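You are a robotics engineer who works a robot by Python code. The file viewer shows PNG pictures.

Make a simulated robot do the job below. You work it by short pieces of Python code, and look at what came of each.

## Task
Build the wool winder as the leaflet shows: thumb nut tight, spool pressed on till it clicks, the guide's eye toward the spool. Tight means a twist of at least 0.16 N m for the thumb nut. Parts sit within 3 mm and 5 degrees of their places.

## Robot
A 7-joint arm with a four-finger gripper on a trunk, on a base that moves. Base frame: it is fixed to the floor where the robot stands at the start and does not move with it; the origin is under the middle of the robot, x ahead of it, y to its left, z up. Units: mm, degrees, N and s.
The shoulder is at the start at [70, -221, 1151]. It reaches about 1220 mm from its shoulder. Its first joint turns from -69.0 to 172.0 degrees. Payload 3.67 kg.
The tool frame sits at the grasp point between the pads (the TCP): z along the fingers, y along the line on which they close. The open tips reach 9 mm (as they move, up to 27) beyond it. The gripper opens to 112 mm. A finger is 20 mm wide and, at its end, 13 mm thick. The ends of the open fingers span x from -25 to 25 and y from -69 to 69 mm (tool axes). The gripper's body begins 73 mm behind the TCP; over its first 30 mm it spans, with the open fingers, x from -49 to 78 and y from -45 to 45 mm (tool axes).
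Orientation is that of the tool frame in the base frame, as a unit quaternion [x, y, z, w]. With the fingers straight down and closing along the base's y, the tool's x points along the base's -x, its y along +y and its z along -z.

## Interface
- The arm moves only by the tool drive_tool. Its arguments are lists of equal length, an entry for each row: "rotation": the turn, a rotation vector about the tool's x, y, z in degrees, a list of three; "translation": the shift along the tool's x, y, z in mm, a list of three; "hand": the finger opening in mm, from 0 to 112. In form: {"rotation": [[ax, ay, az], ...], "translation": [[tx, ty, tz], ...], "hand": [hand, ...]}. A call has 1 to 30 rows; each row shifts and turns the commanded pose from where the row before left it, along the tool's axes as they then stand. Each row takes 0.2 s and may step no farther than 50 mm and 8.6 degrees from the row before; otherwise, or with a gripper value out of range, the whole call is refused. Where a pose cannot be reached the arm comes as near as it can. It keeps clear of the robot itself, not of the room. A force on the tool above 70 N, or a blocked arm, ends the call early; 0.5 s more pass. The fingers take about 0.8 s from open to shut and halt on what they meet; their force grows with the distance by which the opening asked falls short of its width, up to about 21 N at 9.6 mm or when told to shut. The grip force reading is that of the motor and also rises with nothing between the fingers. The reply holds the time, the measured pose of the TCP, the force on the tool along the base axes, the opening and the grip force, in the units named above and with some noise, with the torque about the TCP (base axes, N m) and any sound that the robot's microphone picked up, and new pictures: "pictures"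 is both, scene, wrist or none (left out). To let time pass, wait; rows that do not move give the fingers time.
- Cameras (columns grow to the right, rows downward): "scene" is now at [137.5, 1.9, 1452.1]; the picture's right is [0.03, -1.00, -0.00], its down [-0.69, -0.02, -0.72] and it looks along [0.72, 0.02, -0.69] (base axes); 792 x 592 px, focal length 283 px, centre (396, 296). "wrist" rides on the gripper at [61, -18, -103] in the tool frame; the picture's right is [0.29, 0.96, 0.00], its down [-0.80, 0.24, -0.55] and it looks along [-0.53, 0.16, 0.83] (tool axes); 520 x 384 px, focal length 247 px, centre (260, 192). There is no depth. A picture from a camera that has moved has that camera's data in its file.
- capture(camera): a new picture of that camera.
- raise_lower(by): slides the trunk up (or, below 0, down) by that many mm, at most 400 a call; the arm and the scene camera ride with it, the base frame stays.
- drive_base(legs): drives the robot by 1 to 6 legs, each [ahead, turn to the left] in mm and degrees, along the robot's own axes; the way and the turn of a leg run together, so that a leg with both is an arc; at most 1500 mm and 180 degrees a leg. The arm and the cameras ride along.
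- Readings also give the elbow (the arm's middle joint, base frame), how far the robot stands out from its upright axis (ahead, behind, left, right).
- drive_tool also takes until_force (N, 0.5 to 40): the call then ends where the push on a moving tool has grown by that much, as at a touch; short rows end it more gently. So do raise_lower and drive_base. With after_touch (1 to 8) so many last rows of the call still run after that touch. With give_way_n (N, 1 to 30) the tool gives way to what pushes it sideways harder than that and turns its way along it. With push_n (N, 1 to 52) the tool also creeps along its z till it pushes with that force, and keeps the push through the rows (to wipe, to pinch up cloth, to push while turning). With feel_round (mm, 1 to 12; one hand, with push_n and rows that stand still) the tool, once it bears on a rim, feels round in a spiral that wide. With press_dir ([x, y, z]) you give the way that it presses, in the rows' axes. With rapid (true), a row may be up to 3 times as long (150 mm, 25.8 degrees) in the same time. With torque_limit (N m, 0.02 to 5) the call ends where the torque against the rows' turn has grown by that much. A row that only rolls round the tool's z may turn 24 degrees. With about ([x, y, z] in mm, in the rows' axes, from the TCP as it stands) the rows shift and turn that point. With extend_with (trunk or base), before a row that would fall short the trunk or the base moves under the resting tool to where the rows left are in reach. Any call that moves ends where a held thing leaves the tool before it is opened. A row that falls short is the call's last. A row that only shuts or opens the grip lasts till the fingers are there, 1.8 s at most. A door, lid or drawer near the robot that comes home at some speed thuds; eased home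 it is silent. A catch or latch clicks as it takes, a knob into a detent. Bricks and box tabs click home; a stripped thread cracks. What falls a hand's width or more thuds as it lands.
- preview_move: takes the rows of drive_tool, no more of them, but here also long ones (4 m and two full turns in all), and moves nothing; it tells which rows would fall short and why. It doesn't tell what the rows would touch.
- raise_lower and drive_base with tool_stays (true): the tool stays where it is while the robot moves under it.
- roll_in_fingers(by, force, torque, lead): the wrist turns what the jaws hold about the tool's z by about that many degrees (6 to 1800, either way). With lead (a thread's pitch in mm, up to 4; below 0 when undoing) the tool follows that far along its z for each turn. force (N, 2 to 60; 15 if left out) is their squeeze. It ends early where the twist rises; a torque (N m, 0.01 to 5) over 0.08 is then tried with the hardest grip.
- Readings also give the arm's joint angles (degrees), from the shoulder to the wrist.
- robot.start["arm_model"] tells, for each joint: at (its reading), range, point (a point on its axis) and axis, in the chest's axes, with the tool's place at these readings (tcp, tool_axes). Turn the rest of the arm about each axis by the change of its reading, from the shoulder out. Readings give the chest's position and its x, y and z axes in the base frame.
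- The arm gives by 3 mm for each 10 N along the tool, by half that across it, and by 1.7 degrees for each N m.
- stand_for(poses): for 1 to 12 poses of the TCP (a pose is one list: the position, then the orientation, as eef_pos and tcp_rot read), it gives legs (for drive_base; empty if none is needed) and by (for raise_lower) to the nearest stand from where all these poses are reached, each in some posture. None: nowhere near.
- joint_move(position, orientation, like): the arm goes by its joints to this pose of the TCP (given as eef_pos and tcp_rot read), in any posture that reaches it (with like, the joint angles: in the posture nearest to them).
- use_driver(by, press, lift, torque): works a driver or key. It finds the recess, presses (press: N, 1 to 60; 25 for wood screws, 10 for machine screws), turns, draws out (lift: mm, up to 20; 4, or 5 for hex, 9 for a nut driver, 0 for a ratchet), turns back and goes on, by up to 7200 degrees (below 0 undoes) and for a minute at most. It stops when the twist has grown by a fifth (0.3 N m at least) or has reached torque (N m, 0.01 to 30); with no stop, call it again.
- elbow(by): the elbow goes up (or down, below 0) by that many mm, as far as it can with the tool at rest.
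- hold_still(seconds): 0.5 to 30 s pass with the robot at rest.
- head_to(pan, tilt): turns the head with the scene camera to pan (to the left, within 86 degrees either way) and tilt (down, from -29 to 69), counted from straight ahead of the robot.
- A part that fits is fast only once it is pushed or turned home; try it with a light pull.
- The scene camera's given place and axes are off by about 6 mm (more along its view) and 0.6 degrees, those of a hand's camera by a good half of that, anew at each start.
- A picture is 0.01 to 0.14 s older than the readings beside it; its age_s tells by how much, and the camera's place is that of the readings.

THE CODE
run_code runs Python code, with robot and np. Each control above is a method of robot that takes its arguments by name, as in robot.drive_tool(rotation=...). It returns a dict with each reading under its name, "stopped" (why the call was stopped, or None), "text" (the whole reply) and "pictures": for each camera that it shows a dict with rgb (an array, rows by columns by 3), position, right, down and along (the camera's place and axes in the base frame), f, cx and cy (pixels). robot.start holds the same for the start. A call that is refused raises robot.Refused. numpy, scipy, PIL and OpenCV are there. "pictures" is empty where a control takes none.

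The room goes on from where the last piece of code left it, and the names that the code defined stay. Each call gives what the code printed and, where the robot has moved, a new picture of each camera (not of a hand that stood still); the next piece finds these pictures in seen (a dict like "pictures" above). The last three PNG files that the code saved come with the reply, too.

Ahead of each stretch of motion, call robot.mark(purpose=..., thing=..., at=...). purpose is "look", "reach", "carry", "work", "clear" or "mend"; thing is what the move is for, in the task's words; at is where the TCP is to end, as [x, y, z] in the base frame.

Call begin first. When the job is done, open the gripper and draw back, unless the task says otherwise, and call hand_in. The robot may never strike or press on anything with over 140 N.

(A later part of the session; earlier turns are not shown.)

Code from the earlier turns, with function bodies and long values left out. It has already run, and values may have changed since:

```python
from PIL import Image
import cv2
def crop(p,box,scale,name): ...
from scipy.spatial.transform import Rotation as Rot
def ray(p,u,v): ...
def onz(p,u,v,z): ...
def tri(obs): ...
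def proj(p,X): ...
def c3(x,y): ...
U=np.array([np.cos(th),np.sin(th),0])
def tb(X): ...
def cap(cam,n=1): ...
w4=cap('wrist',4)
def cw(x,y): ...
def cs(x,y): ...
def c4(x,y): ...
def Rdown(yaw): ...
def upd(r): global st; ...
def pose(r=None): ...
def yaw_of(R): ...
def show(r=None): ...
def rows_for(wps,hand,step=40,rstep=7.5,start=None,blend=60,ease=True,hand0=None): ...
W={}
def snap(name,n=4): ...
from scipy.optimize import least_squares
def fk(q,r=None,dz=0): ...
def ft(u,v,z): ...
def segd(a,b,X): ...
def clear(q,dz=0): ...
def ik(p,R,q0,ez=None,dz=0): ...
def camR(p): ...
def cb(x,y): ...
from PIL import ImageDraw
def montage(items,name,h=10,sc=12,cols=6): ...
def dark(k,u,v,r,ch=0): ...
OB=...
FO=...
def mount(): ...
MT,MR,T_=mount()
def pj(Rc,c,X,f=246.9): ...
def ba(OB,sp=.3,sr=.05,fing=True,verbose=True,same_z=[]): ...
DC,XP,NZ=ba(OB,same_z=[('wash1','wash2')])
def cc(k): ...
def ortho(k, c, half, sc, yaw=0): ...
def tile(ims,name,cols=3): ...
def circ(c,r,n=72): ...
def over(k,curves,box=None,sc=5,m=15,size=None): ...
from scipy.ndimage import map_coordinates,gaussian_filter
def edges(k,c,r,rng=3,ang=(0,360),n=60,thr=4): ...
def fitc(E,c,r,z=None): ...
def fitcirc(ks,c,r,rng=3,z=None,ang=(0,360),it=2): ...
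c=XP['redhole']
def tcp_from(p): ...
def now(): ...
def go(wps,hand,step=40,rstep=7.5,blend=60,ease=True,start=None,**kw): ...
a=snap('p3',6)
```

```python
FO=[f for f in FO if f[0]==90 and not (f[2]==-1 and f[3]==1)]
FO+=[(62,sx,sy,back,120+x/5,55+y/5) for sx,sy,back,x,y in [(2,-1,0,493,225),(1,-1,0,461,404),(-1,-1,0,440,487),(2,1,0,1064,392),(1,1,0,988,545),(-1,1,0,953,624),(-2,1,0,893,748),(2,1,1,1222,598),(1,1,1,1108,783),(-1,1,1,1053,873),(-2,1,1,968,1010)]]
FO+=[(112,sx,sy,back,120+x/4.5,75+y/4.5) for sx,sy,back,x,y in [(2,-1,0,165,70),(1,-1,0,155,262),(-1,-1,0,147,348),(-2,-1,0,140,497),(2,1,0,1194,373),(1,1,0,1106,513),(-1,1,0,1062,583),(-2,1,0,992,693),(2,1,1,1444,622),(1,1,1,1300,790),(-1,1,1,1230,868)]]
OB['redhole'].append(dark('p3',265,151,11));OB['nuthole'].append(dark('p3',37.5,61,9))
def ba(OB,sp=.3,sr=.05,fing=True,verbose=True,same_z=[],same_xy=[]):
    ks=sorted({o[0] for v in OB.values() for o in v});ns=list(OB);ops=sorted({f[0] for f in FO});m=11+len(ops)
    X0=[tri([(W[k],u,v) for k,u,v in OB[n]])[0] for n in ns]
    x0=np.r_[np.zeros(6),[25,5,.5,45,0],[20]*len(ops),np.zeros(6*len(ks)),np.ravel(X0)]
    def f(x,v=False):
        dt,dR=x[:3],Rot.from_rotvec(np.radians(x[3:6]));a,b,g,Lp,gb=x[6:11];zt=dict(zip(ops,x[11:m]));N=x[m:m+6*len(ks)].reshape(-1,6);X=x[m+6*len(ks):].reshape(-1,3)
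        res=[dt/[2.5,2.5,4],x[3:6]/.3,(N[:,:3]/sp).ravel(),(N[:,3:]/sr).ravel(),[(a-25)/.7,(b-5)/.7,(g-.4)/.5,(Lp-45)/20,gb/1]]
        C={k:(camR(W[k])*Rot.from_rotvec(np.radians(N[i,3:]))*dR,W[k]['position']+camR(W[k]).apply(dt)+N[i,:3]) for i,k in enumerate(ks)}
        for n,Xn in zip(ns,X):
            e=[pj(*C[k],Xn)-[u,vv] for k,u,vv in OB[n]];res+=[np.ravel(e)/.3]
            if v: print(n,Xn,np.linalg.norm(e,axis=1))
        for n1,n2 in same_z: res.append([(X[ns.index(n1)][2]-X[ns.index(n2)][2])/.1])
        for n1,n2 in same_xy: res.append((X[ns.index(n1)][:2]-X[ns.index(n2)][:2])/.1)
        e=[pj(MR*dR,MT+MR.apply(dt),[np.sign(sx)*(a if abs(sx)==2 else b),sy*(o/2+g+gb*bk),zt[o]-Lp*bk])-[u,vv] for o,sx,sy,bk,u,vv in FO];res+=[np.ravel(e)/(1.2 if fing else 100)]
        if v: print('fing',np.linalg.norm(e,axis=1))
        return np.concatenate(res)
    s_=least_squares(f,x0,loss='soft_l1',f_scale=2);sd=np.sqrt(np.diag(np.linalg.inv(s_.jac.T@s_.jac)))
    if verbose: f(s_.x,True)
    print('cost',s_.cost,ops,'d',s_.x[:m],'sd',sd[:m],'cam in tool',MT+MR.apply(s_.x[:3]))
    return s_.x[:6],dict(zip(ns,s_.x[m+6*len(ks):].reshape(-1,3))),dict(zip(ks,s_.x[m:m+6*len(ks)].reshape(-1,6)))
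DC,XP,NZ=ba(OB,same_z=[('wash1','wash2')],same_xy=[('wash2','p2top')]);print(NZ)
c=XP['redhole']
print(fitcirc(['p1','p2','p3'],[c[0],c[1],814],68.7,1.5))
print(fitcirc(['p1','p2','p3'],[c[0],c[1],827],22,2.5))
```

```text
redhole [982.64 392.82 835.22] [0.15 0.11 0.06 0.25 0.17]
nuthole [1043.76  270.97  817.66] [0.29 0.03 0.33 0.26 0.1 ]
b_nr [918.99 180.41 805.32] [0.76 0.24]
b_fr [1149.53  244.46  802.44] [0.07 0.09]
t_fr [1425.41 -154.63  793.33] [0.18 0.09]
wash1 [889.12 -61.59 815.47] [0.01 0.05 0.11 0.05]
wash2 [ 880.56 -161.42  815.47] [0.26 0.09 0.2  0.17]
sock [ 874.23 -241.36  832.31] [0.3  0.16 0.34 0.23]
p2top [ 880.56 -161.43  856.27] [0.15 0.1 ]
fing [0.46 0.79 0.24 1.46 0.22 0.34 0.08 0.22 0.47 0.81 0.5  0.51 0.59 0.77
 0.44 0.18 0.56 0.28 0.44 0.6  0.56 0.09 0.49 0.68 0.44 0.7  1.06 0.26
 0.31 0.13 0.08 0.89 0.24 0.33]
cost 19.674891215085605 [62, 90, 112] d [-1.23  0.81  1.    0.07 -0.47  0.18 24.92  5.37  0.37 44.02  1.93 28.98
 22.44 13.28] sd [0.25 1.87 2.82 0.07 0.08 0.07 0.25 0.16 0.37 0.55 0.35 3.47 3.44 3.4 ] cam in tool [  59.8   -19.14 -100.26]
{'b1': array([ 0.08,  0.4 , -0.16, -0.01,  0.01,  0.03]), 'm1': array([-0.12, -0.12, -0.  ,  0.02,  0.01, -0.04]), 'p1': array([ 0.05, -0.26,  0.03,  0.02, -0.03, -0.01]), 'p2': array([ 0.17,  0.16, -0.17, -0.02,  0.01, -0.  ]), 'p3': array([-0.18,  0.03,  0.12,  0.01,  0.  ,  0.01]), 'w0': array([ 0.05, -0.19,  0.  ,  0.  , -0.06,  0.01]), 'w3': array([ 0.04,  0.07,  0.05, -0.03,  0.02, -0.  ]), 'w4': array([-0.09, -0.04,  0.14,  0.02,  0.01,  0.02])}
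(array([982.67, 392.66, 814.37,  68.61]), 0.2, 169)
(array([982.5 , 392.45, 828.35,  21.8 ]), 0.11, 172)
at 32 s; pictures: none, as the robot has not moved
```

```python
def grip(h,n=1,**kw):
    r=upd(robot.drive_tool(rotation=[[0,0,0]]*n,translation=[[0,0,0]]*n,hand=[h]*n,**kw));show(r);return r
go([([982.6,392.7,847.3],Rdown(30))],62,step=20)
snap('p4',3)
grip(0)
a=snap('p5',4);print(now()[0])
robot.mark(purpose="carry",thing="red wheel",at=[889,-62,858])
go([([982.6,392.7,880],Rdown(30))],0,step=25)
b=snap('p6',4)
tile([Image.fromarray(W[k]['rgb']).crop((150,80,390,270)).resize((720,570),Image.LANCZOS) for k in ['p4','p5','p6']],'a.png',2)
```

```text
t 32.9 pos [982.3 393.5 847. ] yaw 30.0 z [-0.003, 0.0033, -1.0] F [0.7, 0.0, 0.6] T [0.0, 0.0, -0.01] w 61.9 gf 0.1 stop None
   q [103.4, 10.3, 23.0, 84.5, -53.2, -31.3, 50.1] elbow [907.7, 133.4, 1468.9] {"joints allow a turn about the tool's z of": [190.0, -230.0]}
   cam-tcp [981.31 393.71 847.58] yaw 30.02 tilt [-0.13  0.15] err [-1.29  1.01  0.28]
t 33.9 pos [982.  393.6 846.6] yaw 30.0 z [-0.003, 0.0033, -1.0] F [-0.9, 0.3, 1.5] T [-0.12, -0.02, -0.09] w 41.7 gf 20.4 stop None
   q [103.4, 10.3, 23.0, 84.5, -53.1, -31.3, 50.0] elbow [907.7, 133.4, 1468.9] {'mean force': [0.1, -0.25, 0.61], "joints allow a turn about the tool's z of": [190.0, -230.0]}
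[980.98 393.81 847.22]
t 35.5 pos [983.8 391.7 879.5] yaw 30.1 z [0.0035, -0.0053, -1.0] F [0.0, -0.1, -1.6] T [-0.03, 0.03, -0.01] w 41.7 gf 21.1 stop None
   q [106.3, 11.1, 23.4, 86.6, -53.3, -32.9, 50.4] elbow [907.4, 122.6, 1493.5] {"joints allow a turn about the tool's z of": [190.0, -230.0]}
   cam-tcp [982.86 392.21 877.76] yaw 30.19 tilt [ 0.09 -0.21] err [ 0.26 -0.49 -2.24]
at 36 s; pictures: scene, wrist, a.png
```

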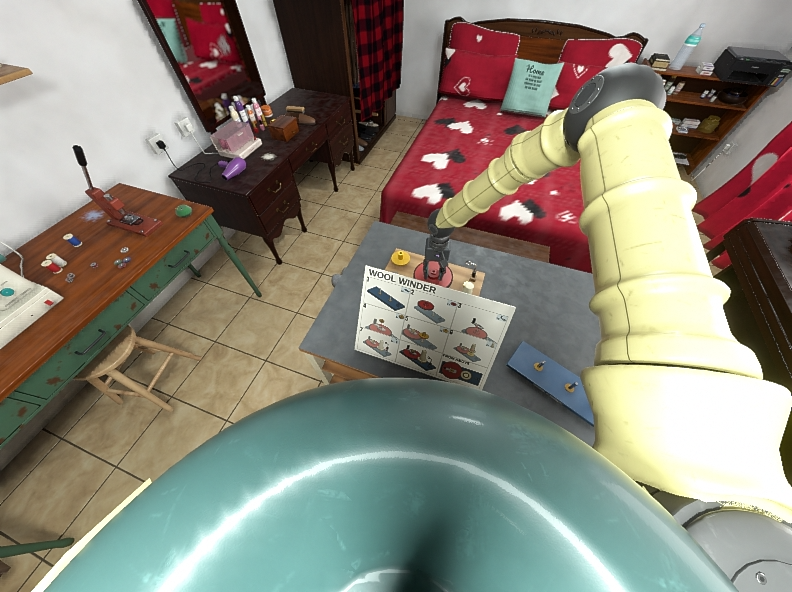

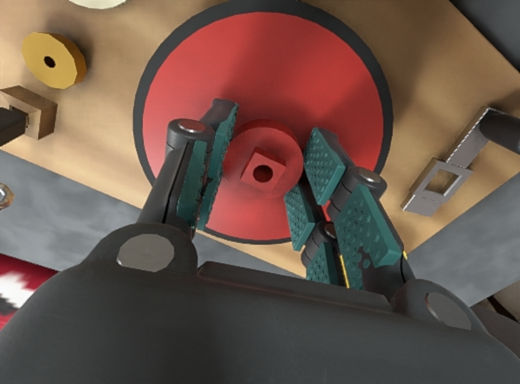

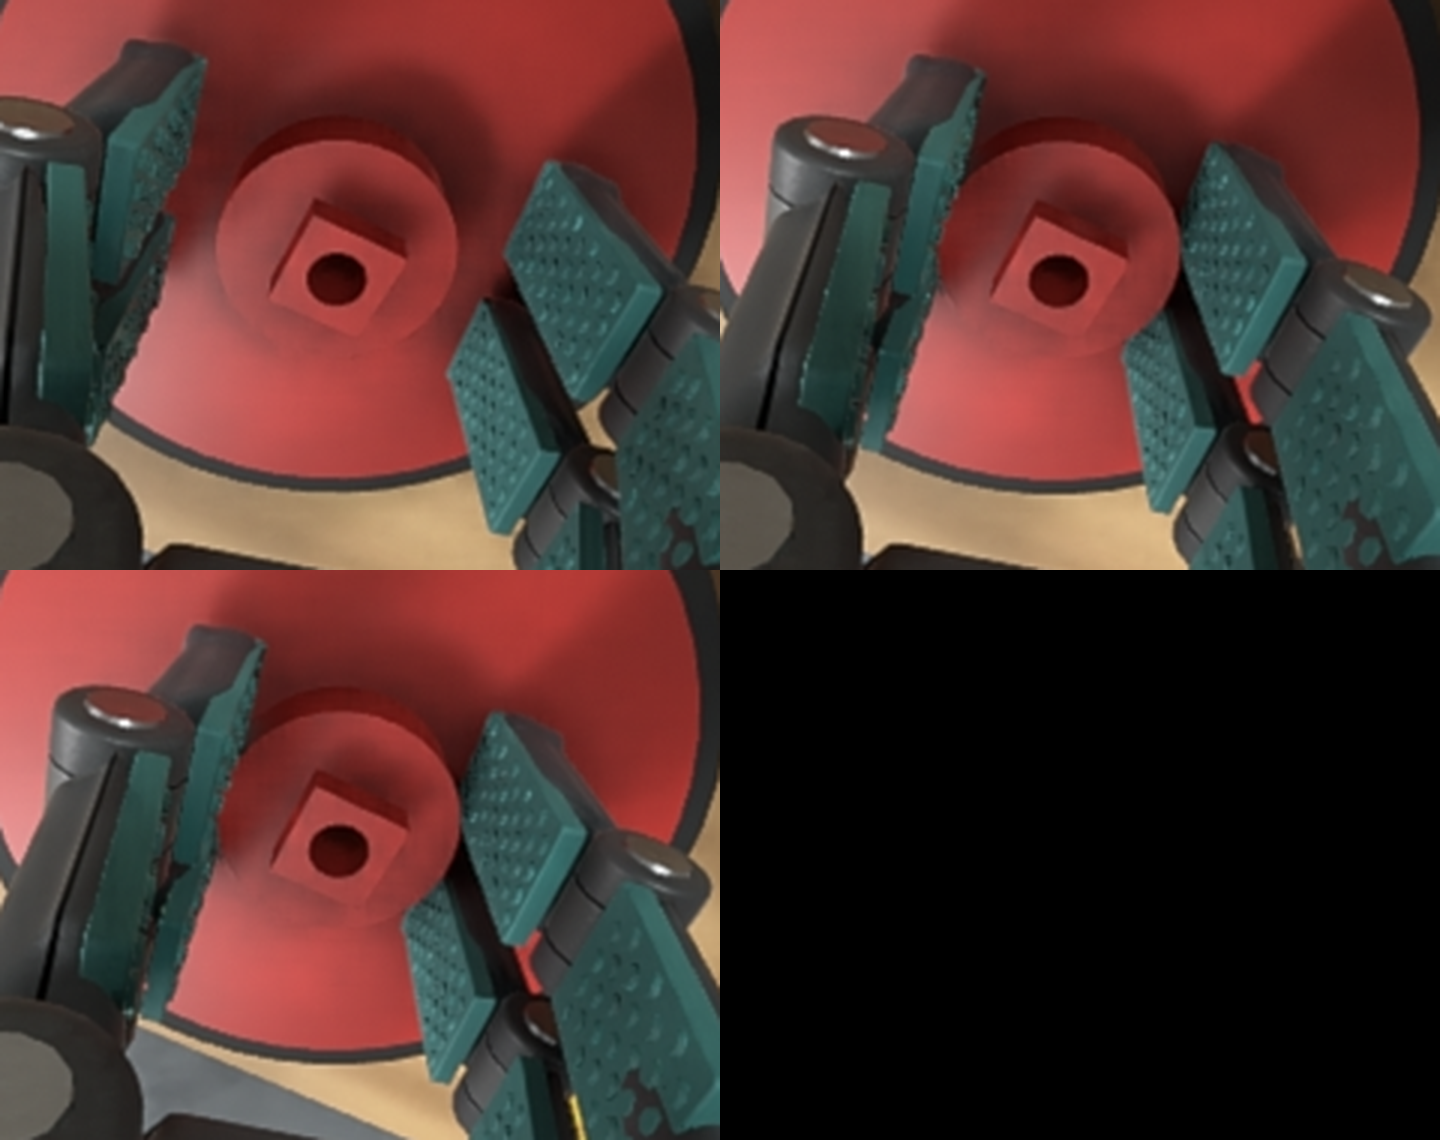

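```python
def intool(k,X):
    p,R=tcp_from(W[k]);return R.inv().apply(np.array(X)-p)
def px_tool(k,u,v,zt):
    p,R=tcp_from(W[k]);o,d=ray(cc(k),u,v);o=R.inv().apply(o-p);d=R.inv().apply(d);return o+d*(zt-o[2])/d[2]
for k in ['p4','p5','p6']:
    _,u,v=dark(k,262.5,173,13);print(k,u,v,intool(k,XP['redhole']),px_tool(k,u,v,12.0))
def z_on(k,u,v,xy):
    o,d=ray(cc(k),u,v);t=((np.array(xy[:2])-o[:2])@d[:2])/(d[:2]@d[:2]);return o+d*t
print('post1 top',z_on('b1',110+1210/6,40+896/6,XP['wash1']),'shoulder',z_on('b1',110+1199/6,40+860/6,XP['wash1']))
P1=XP['wash1'].copy()
go([([983,393,985],Rdown(30)),([1060,110,985],Rdown(20)),([980,-62,960],Rdown(10)),([P1[0],P1[1],925],Rdown(6.8))],0,step=40,blend=70)
a=snap('q1',6)
crop(a,(0,0,520,384),2.6,'a.png')
```

```text
p4 262.33 173.06 [-0.71 -1.48 12.35] [-0.32 -0.9  12.  ]
p5 263.03 173.63 [-0.97 -1.74 11.99] [-0.54 -0.45 12.  ]
p6 263.07 173.63 [-0.14  0.81 42.53] [-0.54 -0.43 12.  ]
post1 top [889.38 -61.84 859.34] shoulder [889.4  -61.85 848.14]
t 39.6 pos [886.7 -64.4 925.7] yaw 6.9 z [0.004, 0.0002, -1.0] F [0.1, 0.6, -1.2] T [0.03, 0.0, 0.01] w 41.7 gf 20.7 stop None
   q [122.4, 15.5, -22.8, 129.3, -55.5, 13.7, 58.7] elbow [893.2, 32.8, 1617.0] {"joints allow a turn about the tool's z of": [270.0, -240.0]}
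   cam-tcp [886.9  -64.65 926.35] yaw 6.94 tilt [0.24 0.09] err [-2.23 -3.06  1.35]
at 40 s; pictures: scene, wrist, a.png
```

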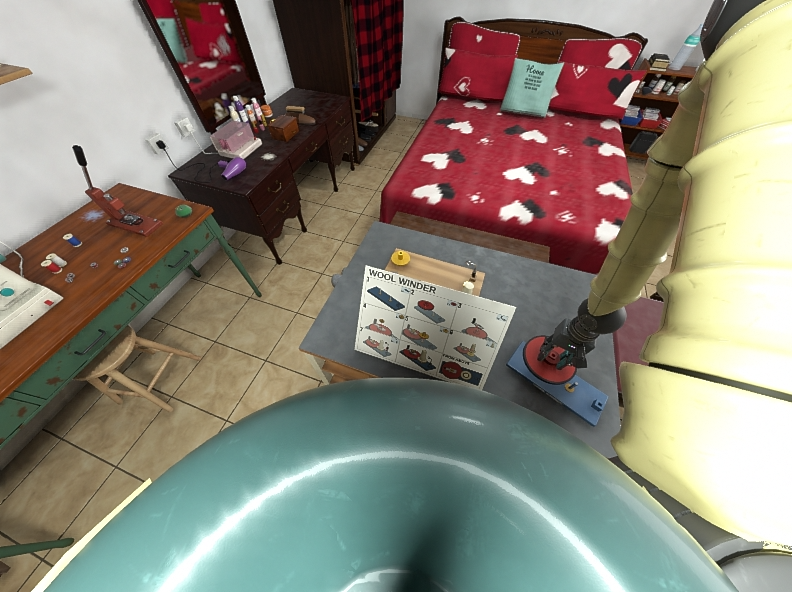

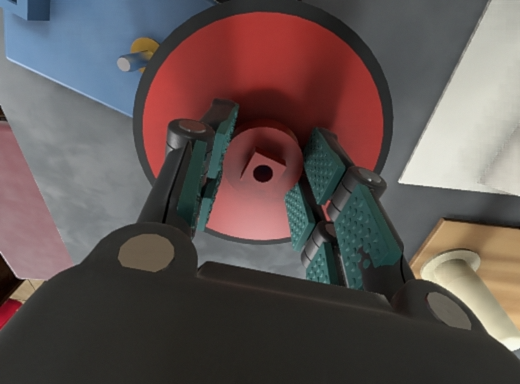

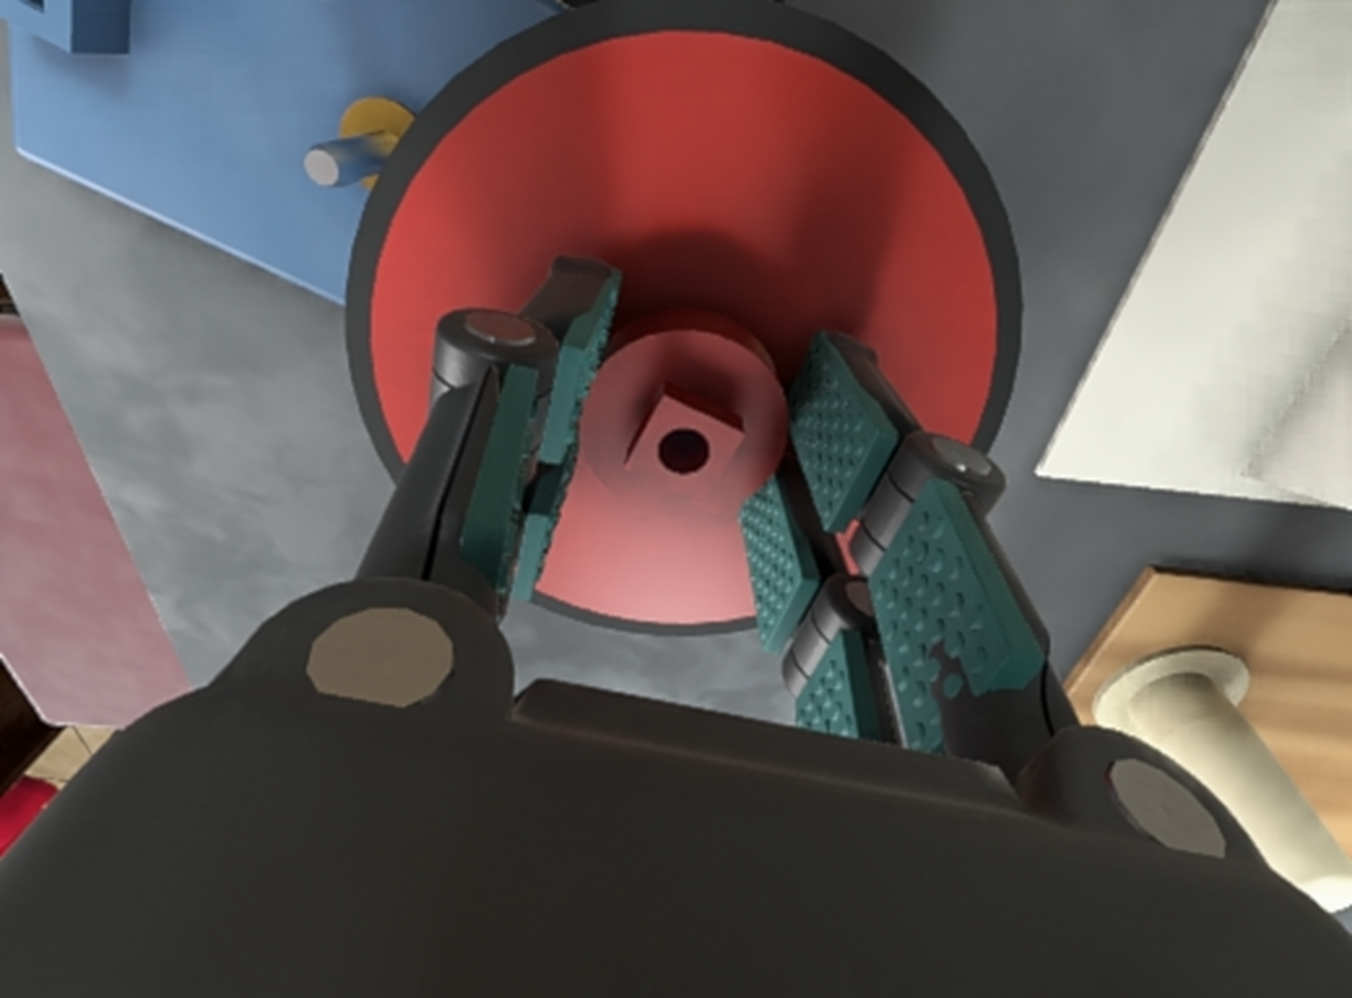

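```python
print(fitcirc(['q1'],XP['p2top'],3.7,2,z=856.27),fitcirc(['b1'],XP['p2top'],3.7,2,z=856.27),fitcirc(['b1','q1'],XP['p2top'],3.7,2))
print(proj(cc('q1'),XP['p2top']),321/2.6,167/2.6,proj(cc('q1'),XP['b_nr']),1157/2.6,572/2.6)
def now():
    p,R=tcp_from(robot.capture(camera='wrist')['pictures']['wrist']);p2,R2=pose()
    return .75*p+.25*p2,Rot.concatenate([R,R2]).mean(weights=[.6,.4])
off=np.array([-.54,-.43,0]);Rt=Rdown(6.8);T=P1-Rt.apply(off)
go([([T[0],T[1],908],Rt)],0,step=15)
a=snap('q2',4)
print(fitcirc(['q2'],XP['p2top'],3.7,2,z=856.27))
```

```text
(array([ 881.28, -161.53,  856.27,    3.82]), 0.09, 60) (array([ 880.55, -161.93,  856.27,    3.87]), 0.1, 60) (array([ 881.45, -162.02,  854.97,    3.85]), 0.19, 120)
[124.02  63.54] 123.46153846153845 64.23076923076923 [444.39 221.98] 445.0 220.0
t 40.7 pos [888.4 -59.4 907.8] yaw 6.4 z [0.004, 0.0002, -1.0] F [0.3, -0.6, -1.4] T [0.0, -0.01, 0.01] w 41.7 gf 21.3 stop None
   q [119.8, 15.1, -21.8, 127.8, -53.9, 14.5, 58.8] elbow [902.0, 42.7, 1602.0] {"joints allow a turn about the tool's z of": [270.0, -220.0]}
   cam-tcp [888.64 -59.16 908.95] yaw 6.39 tilt [0.16 0.08] err [0.11 2.07 0.95]
(array([ 881.23, -161.86,  856.27,    3.85]), 0.01, 60)
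at 41 s; pictures: scene, wrist
```

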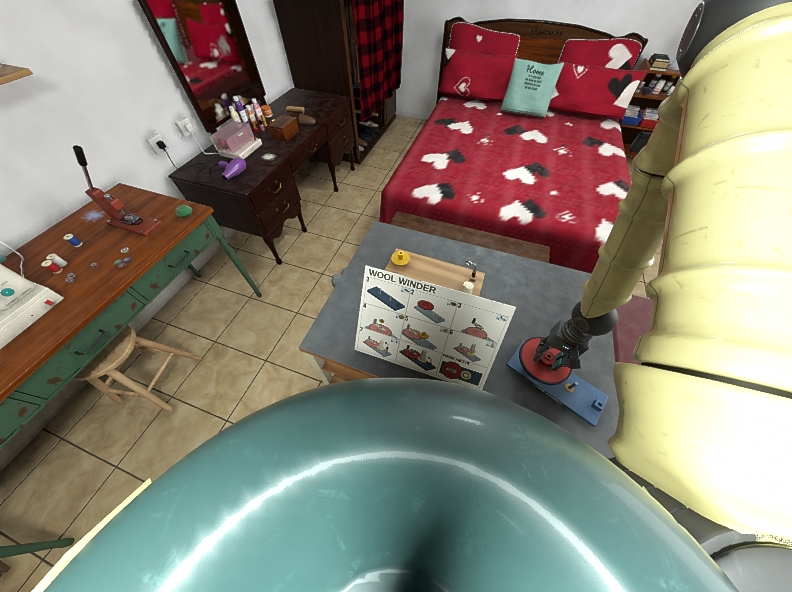

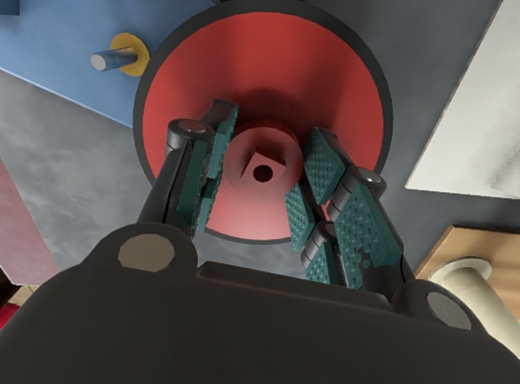

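```python
def rel(ds,hand,rots=None,**kw):
    p,R=now();ds=np.atleast_2d(ds).astype(float);tr=[];ro=[]
    for i,d in enumerate(ds):
        tr.append(R.inv().apply(d).tolist());rv=np.zeros(3) if rots is None else R.inv().apply(rots[i]);ro.append(rv.tolist());R=R*Rot.from_rotvec(np.radians(rv))
    hs=list(hand) if hasattr(hand,'__len__') else [hand]*len(ds)
    r=upd(robot.drive_tool(rotation=ro,translation=tr,hand=hs,**kw));show(r);p2,R=now()
    print('   cam-tcp',p2,'yaw %.2f'%yaw_of(R),'tilt',np.degrees(R.apply([0,0,1])[:2]),'moved',p2-p);return r
rel([[.5,-1.6,-3],[0,0,-4],[0,0,-4]],0,until_force=3)
a=snap('q3',3)
print(fitcirc(['q3'],XP['p2top'],3.7,2,z=856.27))
```

```text
t 41.7 pos [891.1 -60.4 895.8] yaw 6.4 z [0.004, 0.0002, -1.0] F [0.8, 0.3, -1.7] T [-0.02, -0.01, 0.06] w 41.7 gf 20.5 stop None
   q [118.1, 14.9, -21.7, 126.9, -53.2, 15.4, 58.5] elbow [903.9, 46.6, 1587.6] {"joints allow a turn about the tool's z of": [270.0, -220.0]}
   cam-tcp [890.04 -61.14 895.85] yaw 6.38 tilt [0.18 0.08] moved [  1.4   -1.98 -13.1 ]
(array([ 880.78, -161.91,  856.27,    3.78]), 0.01, 60)
at 42 s; pictures: scene, wrist
```

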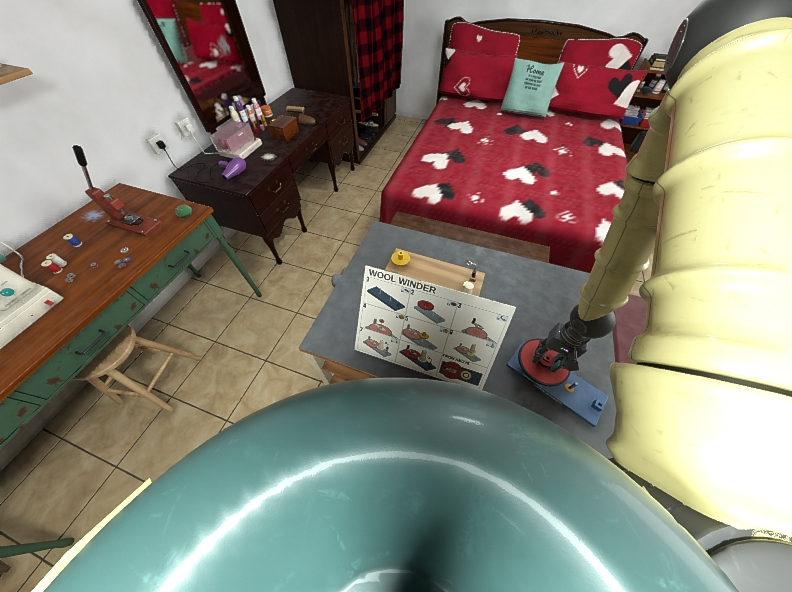

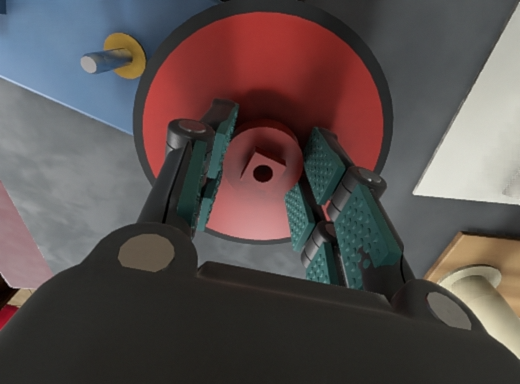

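```python
rel([[-.9,-.4,-2]]+[[0,0,-4]]*8+[[0,0,-2]]*4,0,until_force=4)
a=snap('q4',3)
print(fitcirc(['q4'],XP['p2top'],3.7,2,z=856.27))
crop(a,(0,0,520,384),2.6,'a.png')
```

```text
t 43.6 pos [888.5 -60.6 876.3] yaw 6.4 z [0.0041, -0.0018, -1.0] F [1.2, -3.2, -1.1] T [-0.08, -0.01, -0.04] w 41.7 gf 20.7 stop stopped in row 7: the force on the tool changed by as much as was asked; the commanded pose now lies on the row's line, as far along as the tool got
   q [115.3, 14.2, -21.3, 125.7, -51.4, 16.9, 57.8] elbow [909.3, 60.7, 1565.1] {"joints allow a turn about the tool's z of": [270.0, -200.0], 'stopped in row 7': "the force on the tool changed by as much as was asked; the commanded pose now lies on the row's line, as far along as the tool got"}
   cam-tcp [888.05 -60.98 876.49] yaw 6.44 tilt [ 0.24 -0.11] moved [ -1.99   0.16 -19.36]
(array([ 880.01, -161.56,  856.27,    3.82]), 0.01, 60)
at 44 s; pictures: scene, wrist, a.png
```

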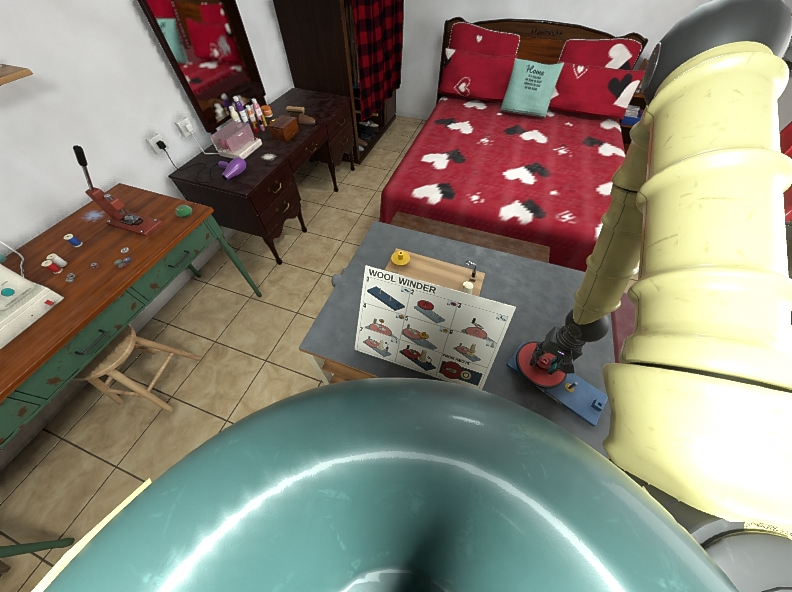

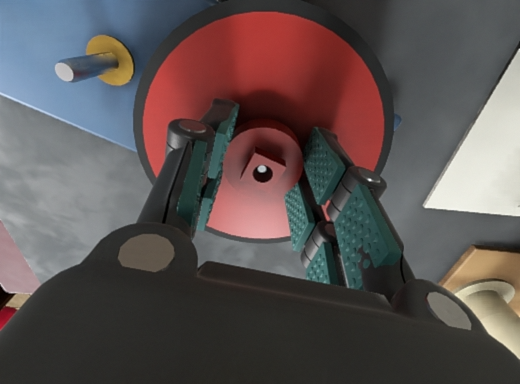

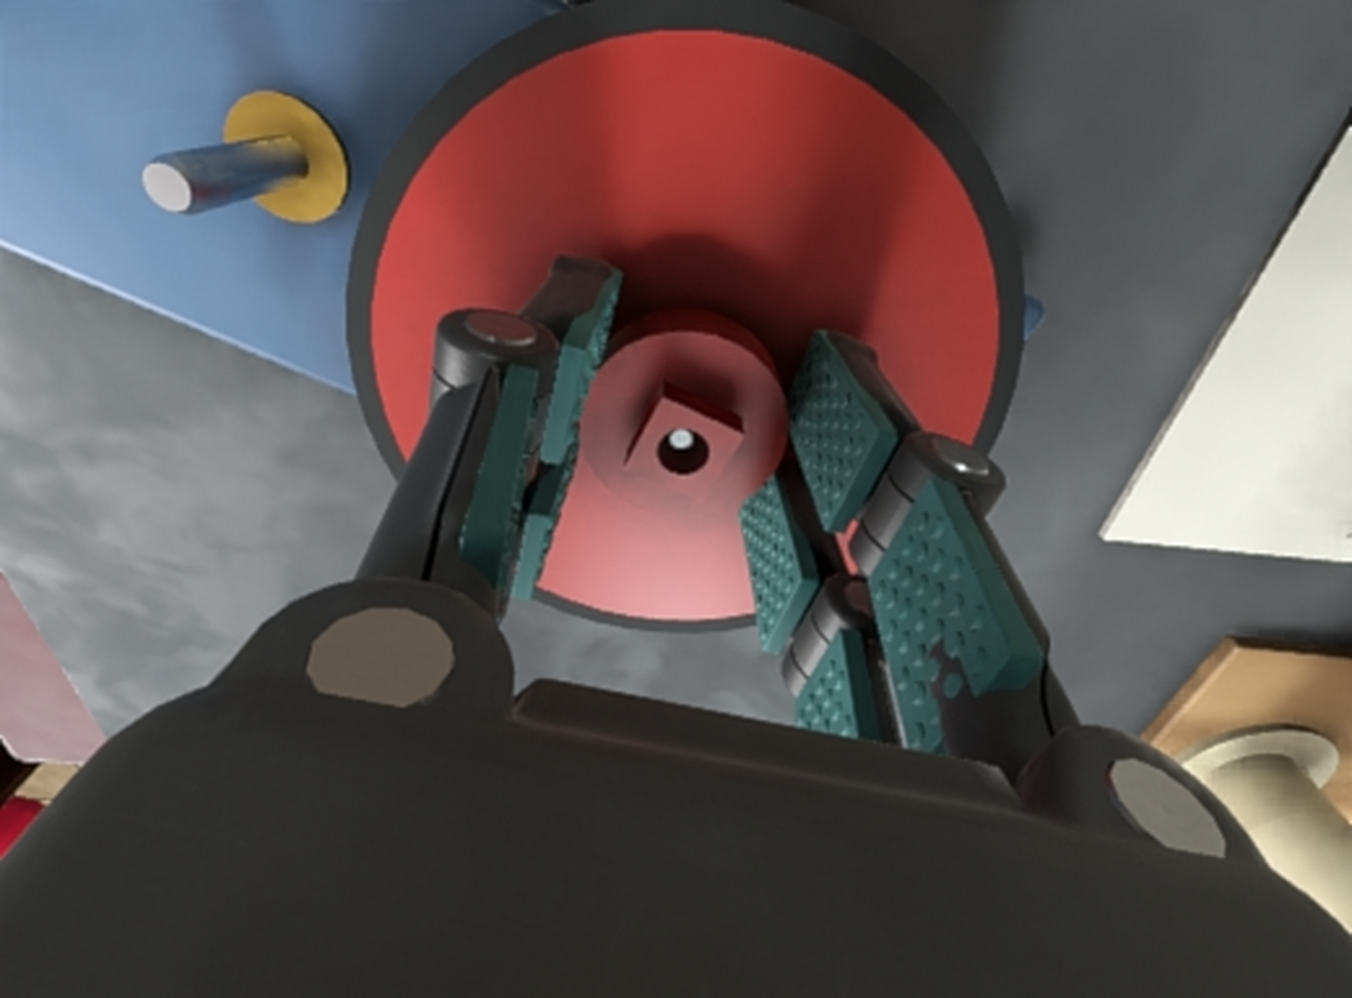

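```python
rel([[.3,-.9,-2]]+[[0,0,-4]]*3+[[0,0,-1.5]]*5,0,until_force=5)
a=snap('q5',3)
print(fitcirc(['q5'],XP['p2top'],3.7,2,z=856.27))
crop(a,(0,0,520,384),2.6,'a.png')
```

```text
t 45.6 pos [888.7 -62.5 859.7] yaw 6.4 z [0.004, 0.0002, -1.0] F [-0.7, 0.1, -1.7] T [-0.01, 0.01, 0.01] w 41.7 gf 20.0 stop stopped in row 8: the force on the tool changed by as much as was asked; the commanded pose now lies on the row's line, as far along as the tool got
   q [113.1, 14.3, -20.8, 124.3, -50.6, 17.8, 57.4] elbow [915.5, 63.9, 1546.4] {"joints allow a turn about the tool's z of": [260.0, -190.0], 'stopped in row 8': "the force on the tool changed by as much as was asked; the commanded pose now lies on the row's line, as far along as the tool got"}
   cam-tcp [889.55 -61.65 859.98] yaw 6.41 tilt [0.2  0.04] moved [  1.5   -0.68 -16.51]
(array([ 881.27, -161.43,  856.27,    3.81]), 0.01, 60)
at 46 s; pictures: scene, wrist, a.png
```

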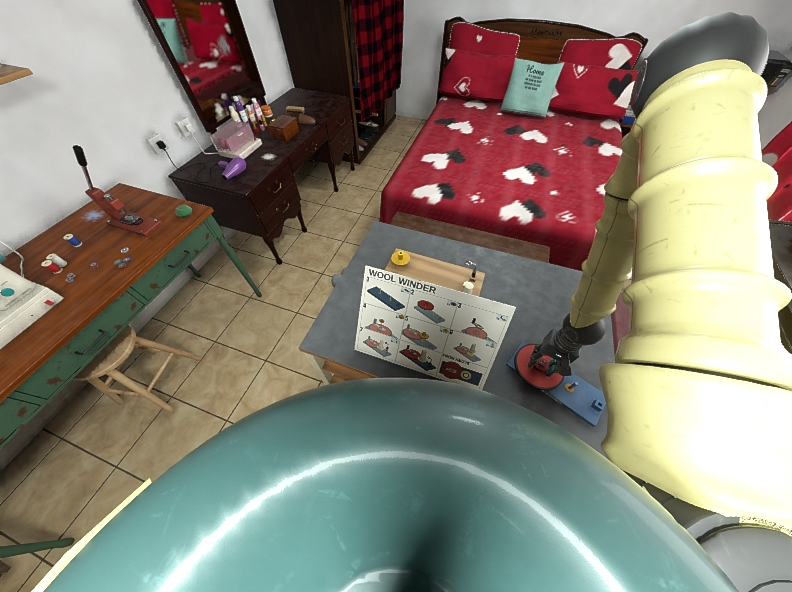

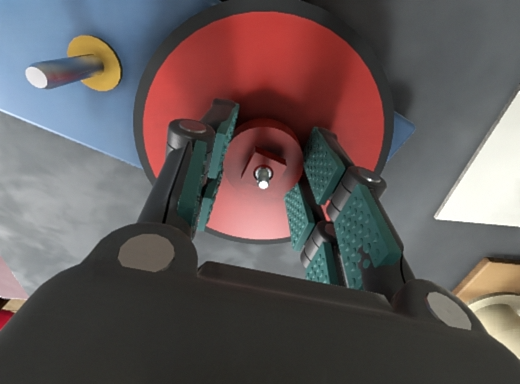

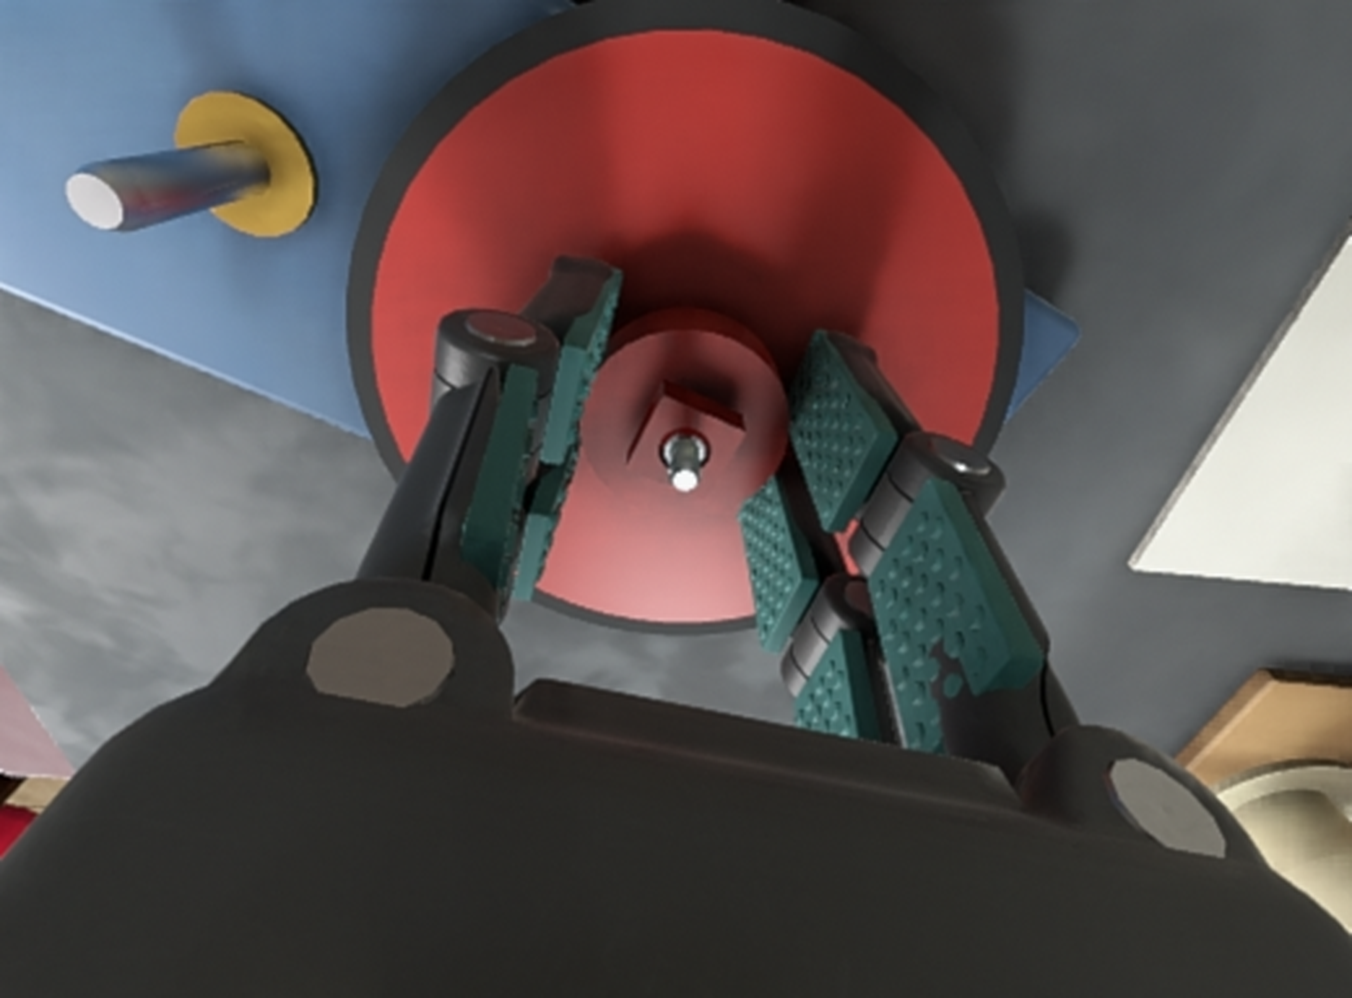

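```python
robot.mark(purpose="clear",thing="red wheel",at=[889,-62,920])
grip(56)
go([([892,-60,920],Rdown(7))],56,step=30)
a=snap('q6',6)
crop(a,(100,0,420,260),4,'a.png')
def T3(obs): return tri([(cc(k),u,v) for k,u,v in obs])
X,e=T3([('p1',1183/2.6,391/2.6),('p2',1086/2.6,415/2.6),('p3',445,183),('p6',440,181)]);print(X,e)
tile([ortho(k,X-U*15,55,6,16.3) for k in ['p1','p2','p3','p6']],'b.png',2)
crop(W['p6'],(390,95,520,225),9,'c.png')
```

```text
t 46.2 pos [890.5 -60.4 860.5] yaw 6.4 z [0.002, 0.0001, -1.0] F [0.3, 0.2, 0.1] T [0.03, 0.02, 0.02] w 56.0 gf 0.2 stop None
   q [113.0, 14.3, -20.7, 124.3, -50.5, 17.8, 57.4] elbow [915.5, 63.9, 1546.4] {'mean force': [-0.33, -0.12, -0.55], "joints allow a turn about the tool's z of": [260.0, -190.0]}
t 47.4 pos [891.1 -60.8 919.9] yaw 7.0 z [0.002, 0.0001, -1.0] F [0.4, 0.2, -0.2] T [0.04, 0.0, -0.01] w 56.0 gf 0.1 stop None
   q [122.3, 16.6, -21.7, 128.3, -54.0, 12.1, 57.0] elbow [900.7, 23.4, 1617.8] {"joints allow a turn about the tool's z of": [270.0, -240.0]}
   cam-tcp [891.52 -60.83 921.05] yaw 6.97 tilt [0.11 0.09] err [-0.48 -0.83  1.05]
[903.54 536.47 789.83] [0.3, 0.5, 0.8, 0.9]
at 47 s; pictures: scene, wrist, a.png, b.png, c.png
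```

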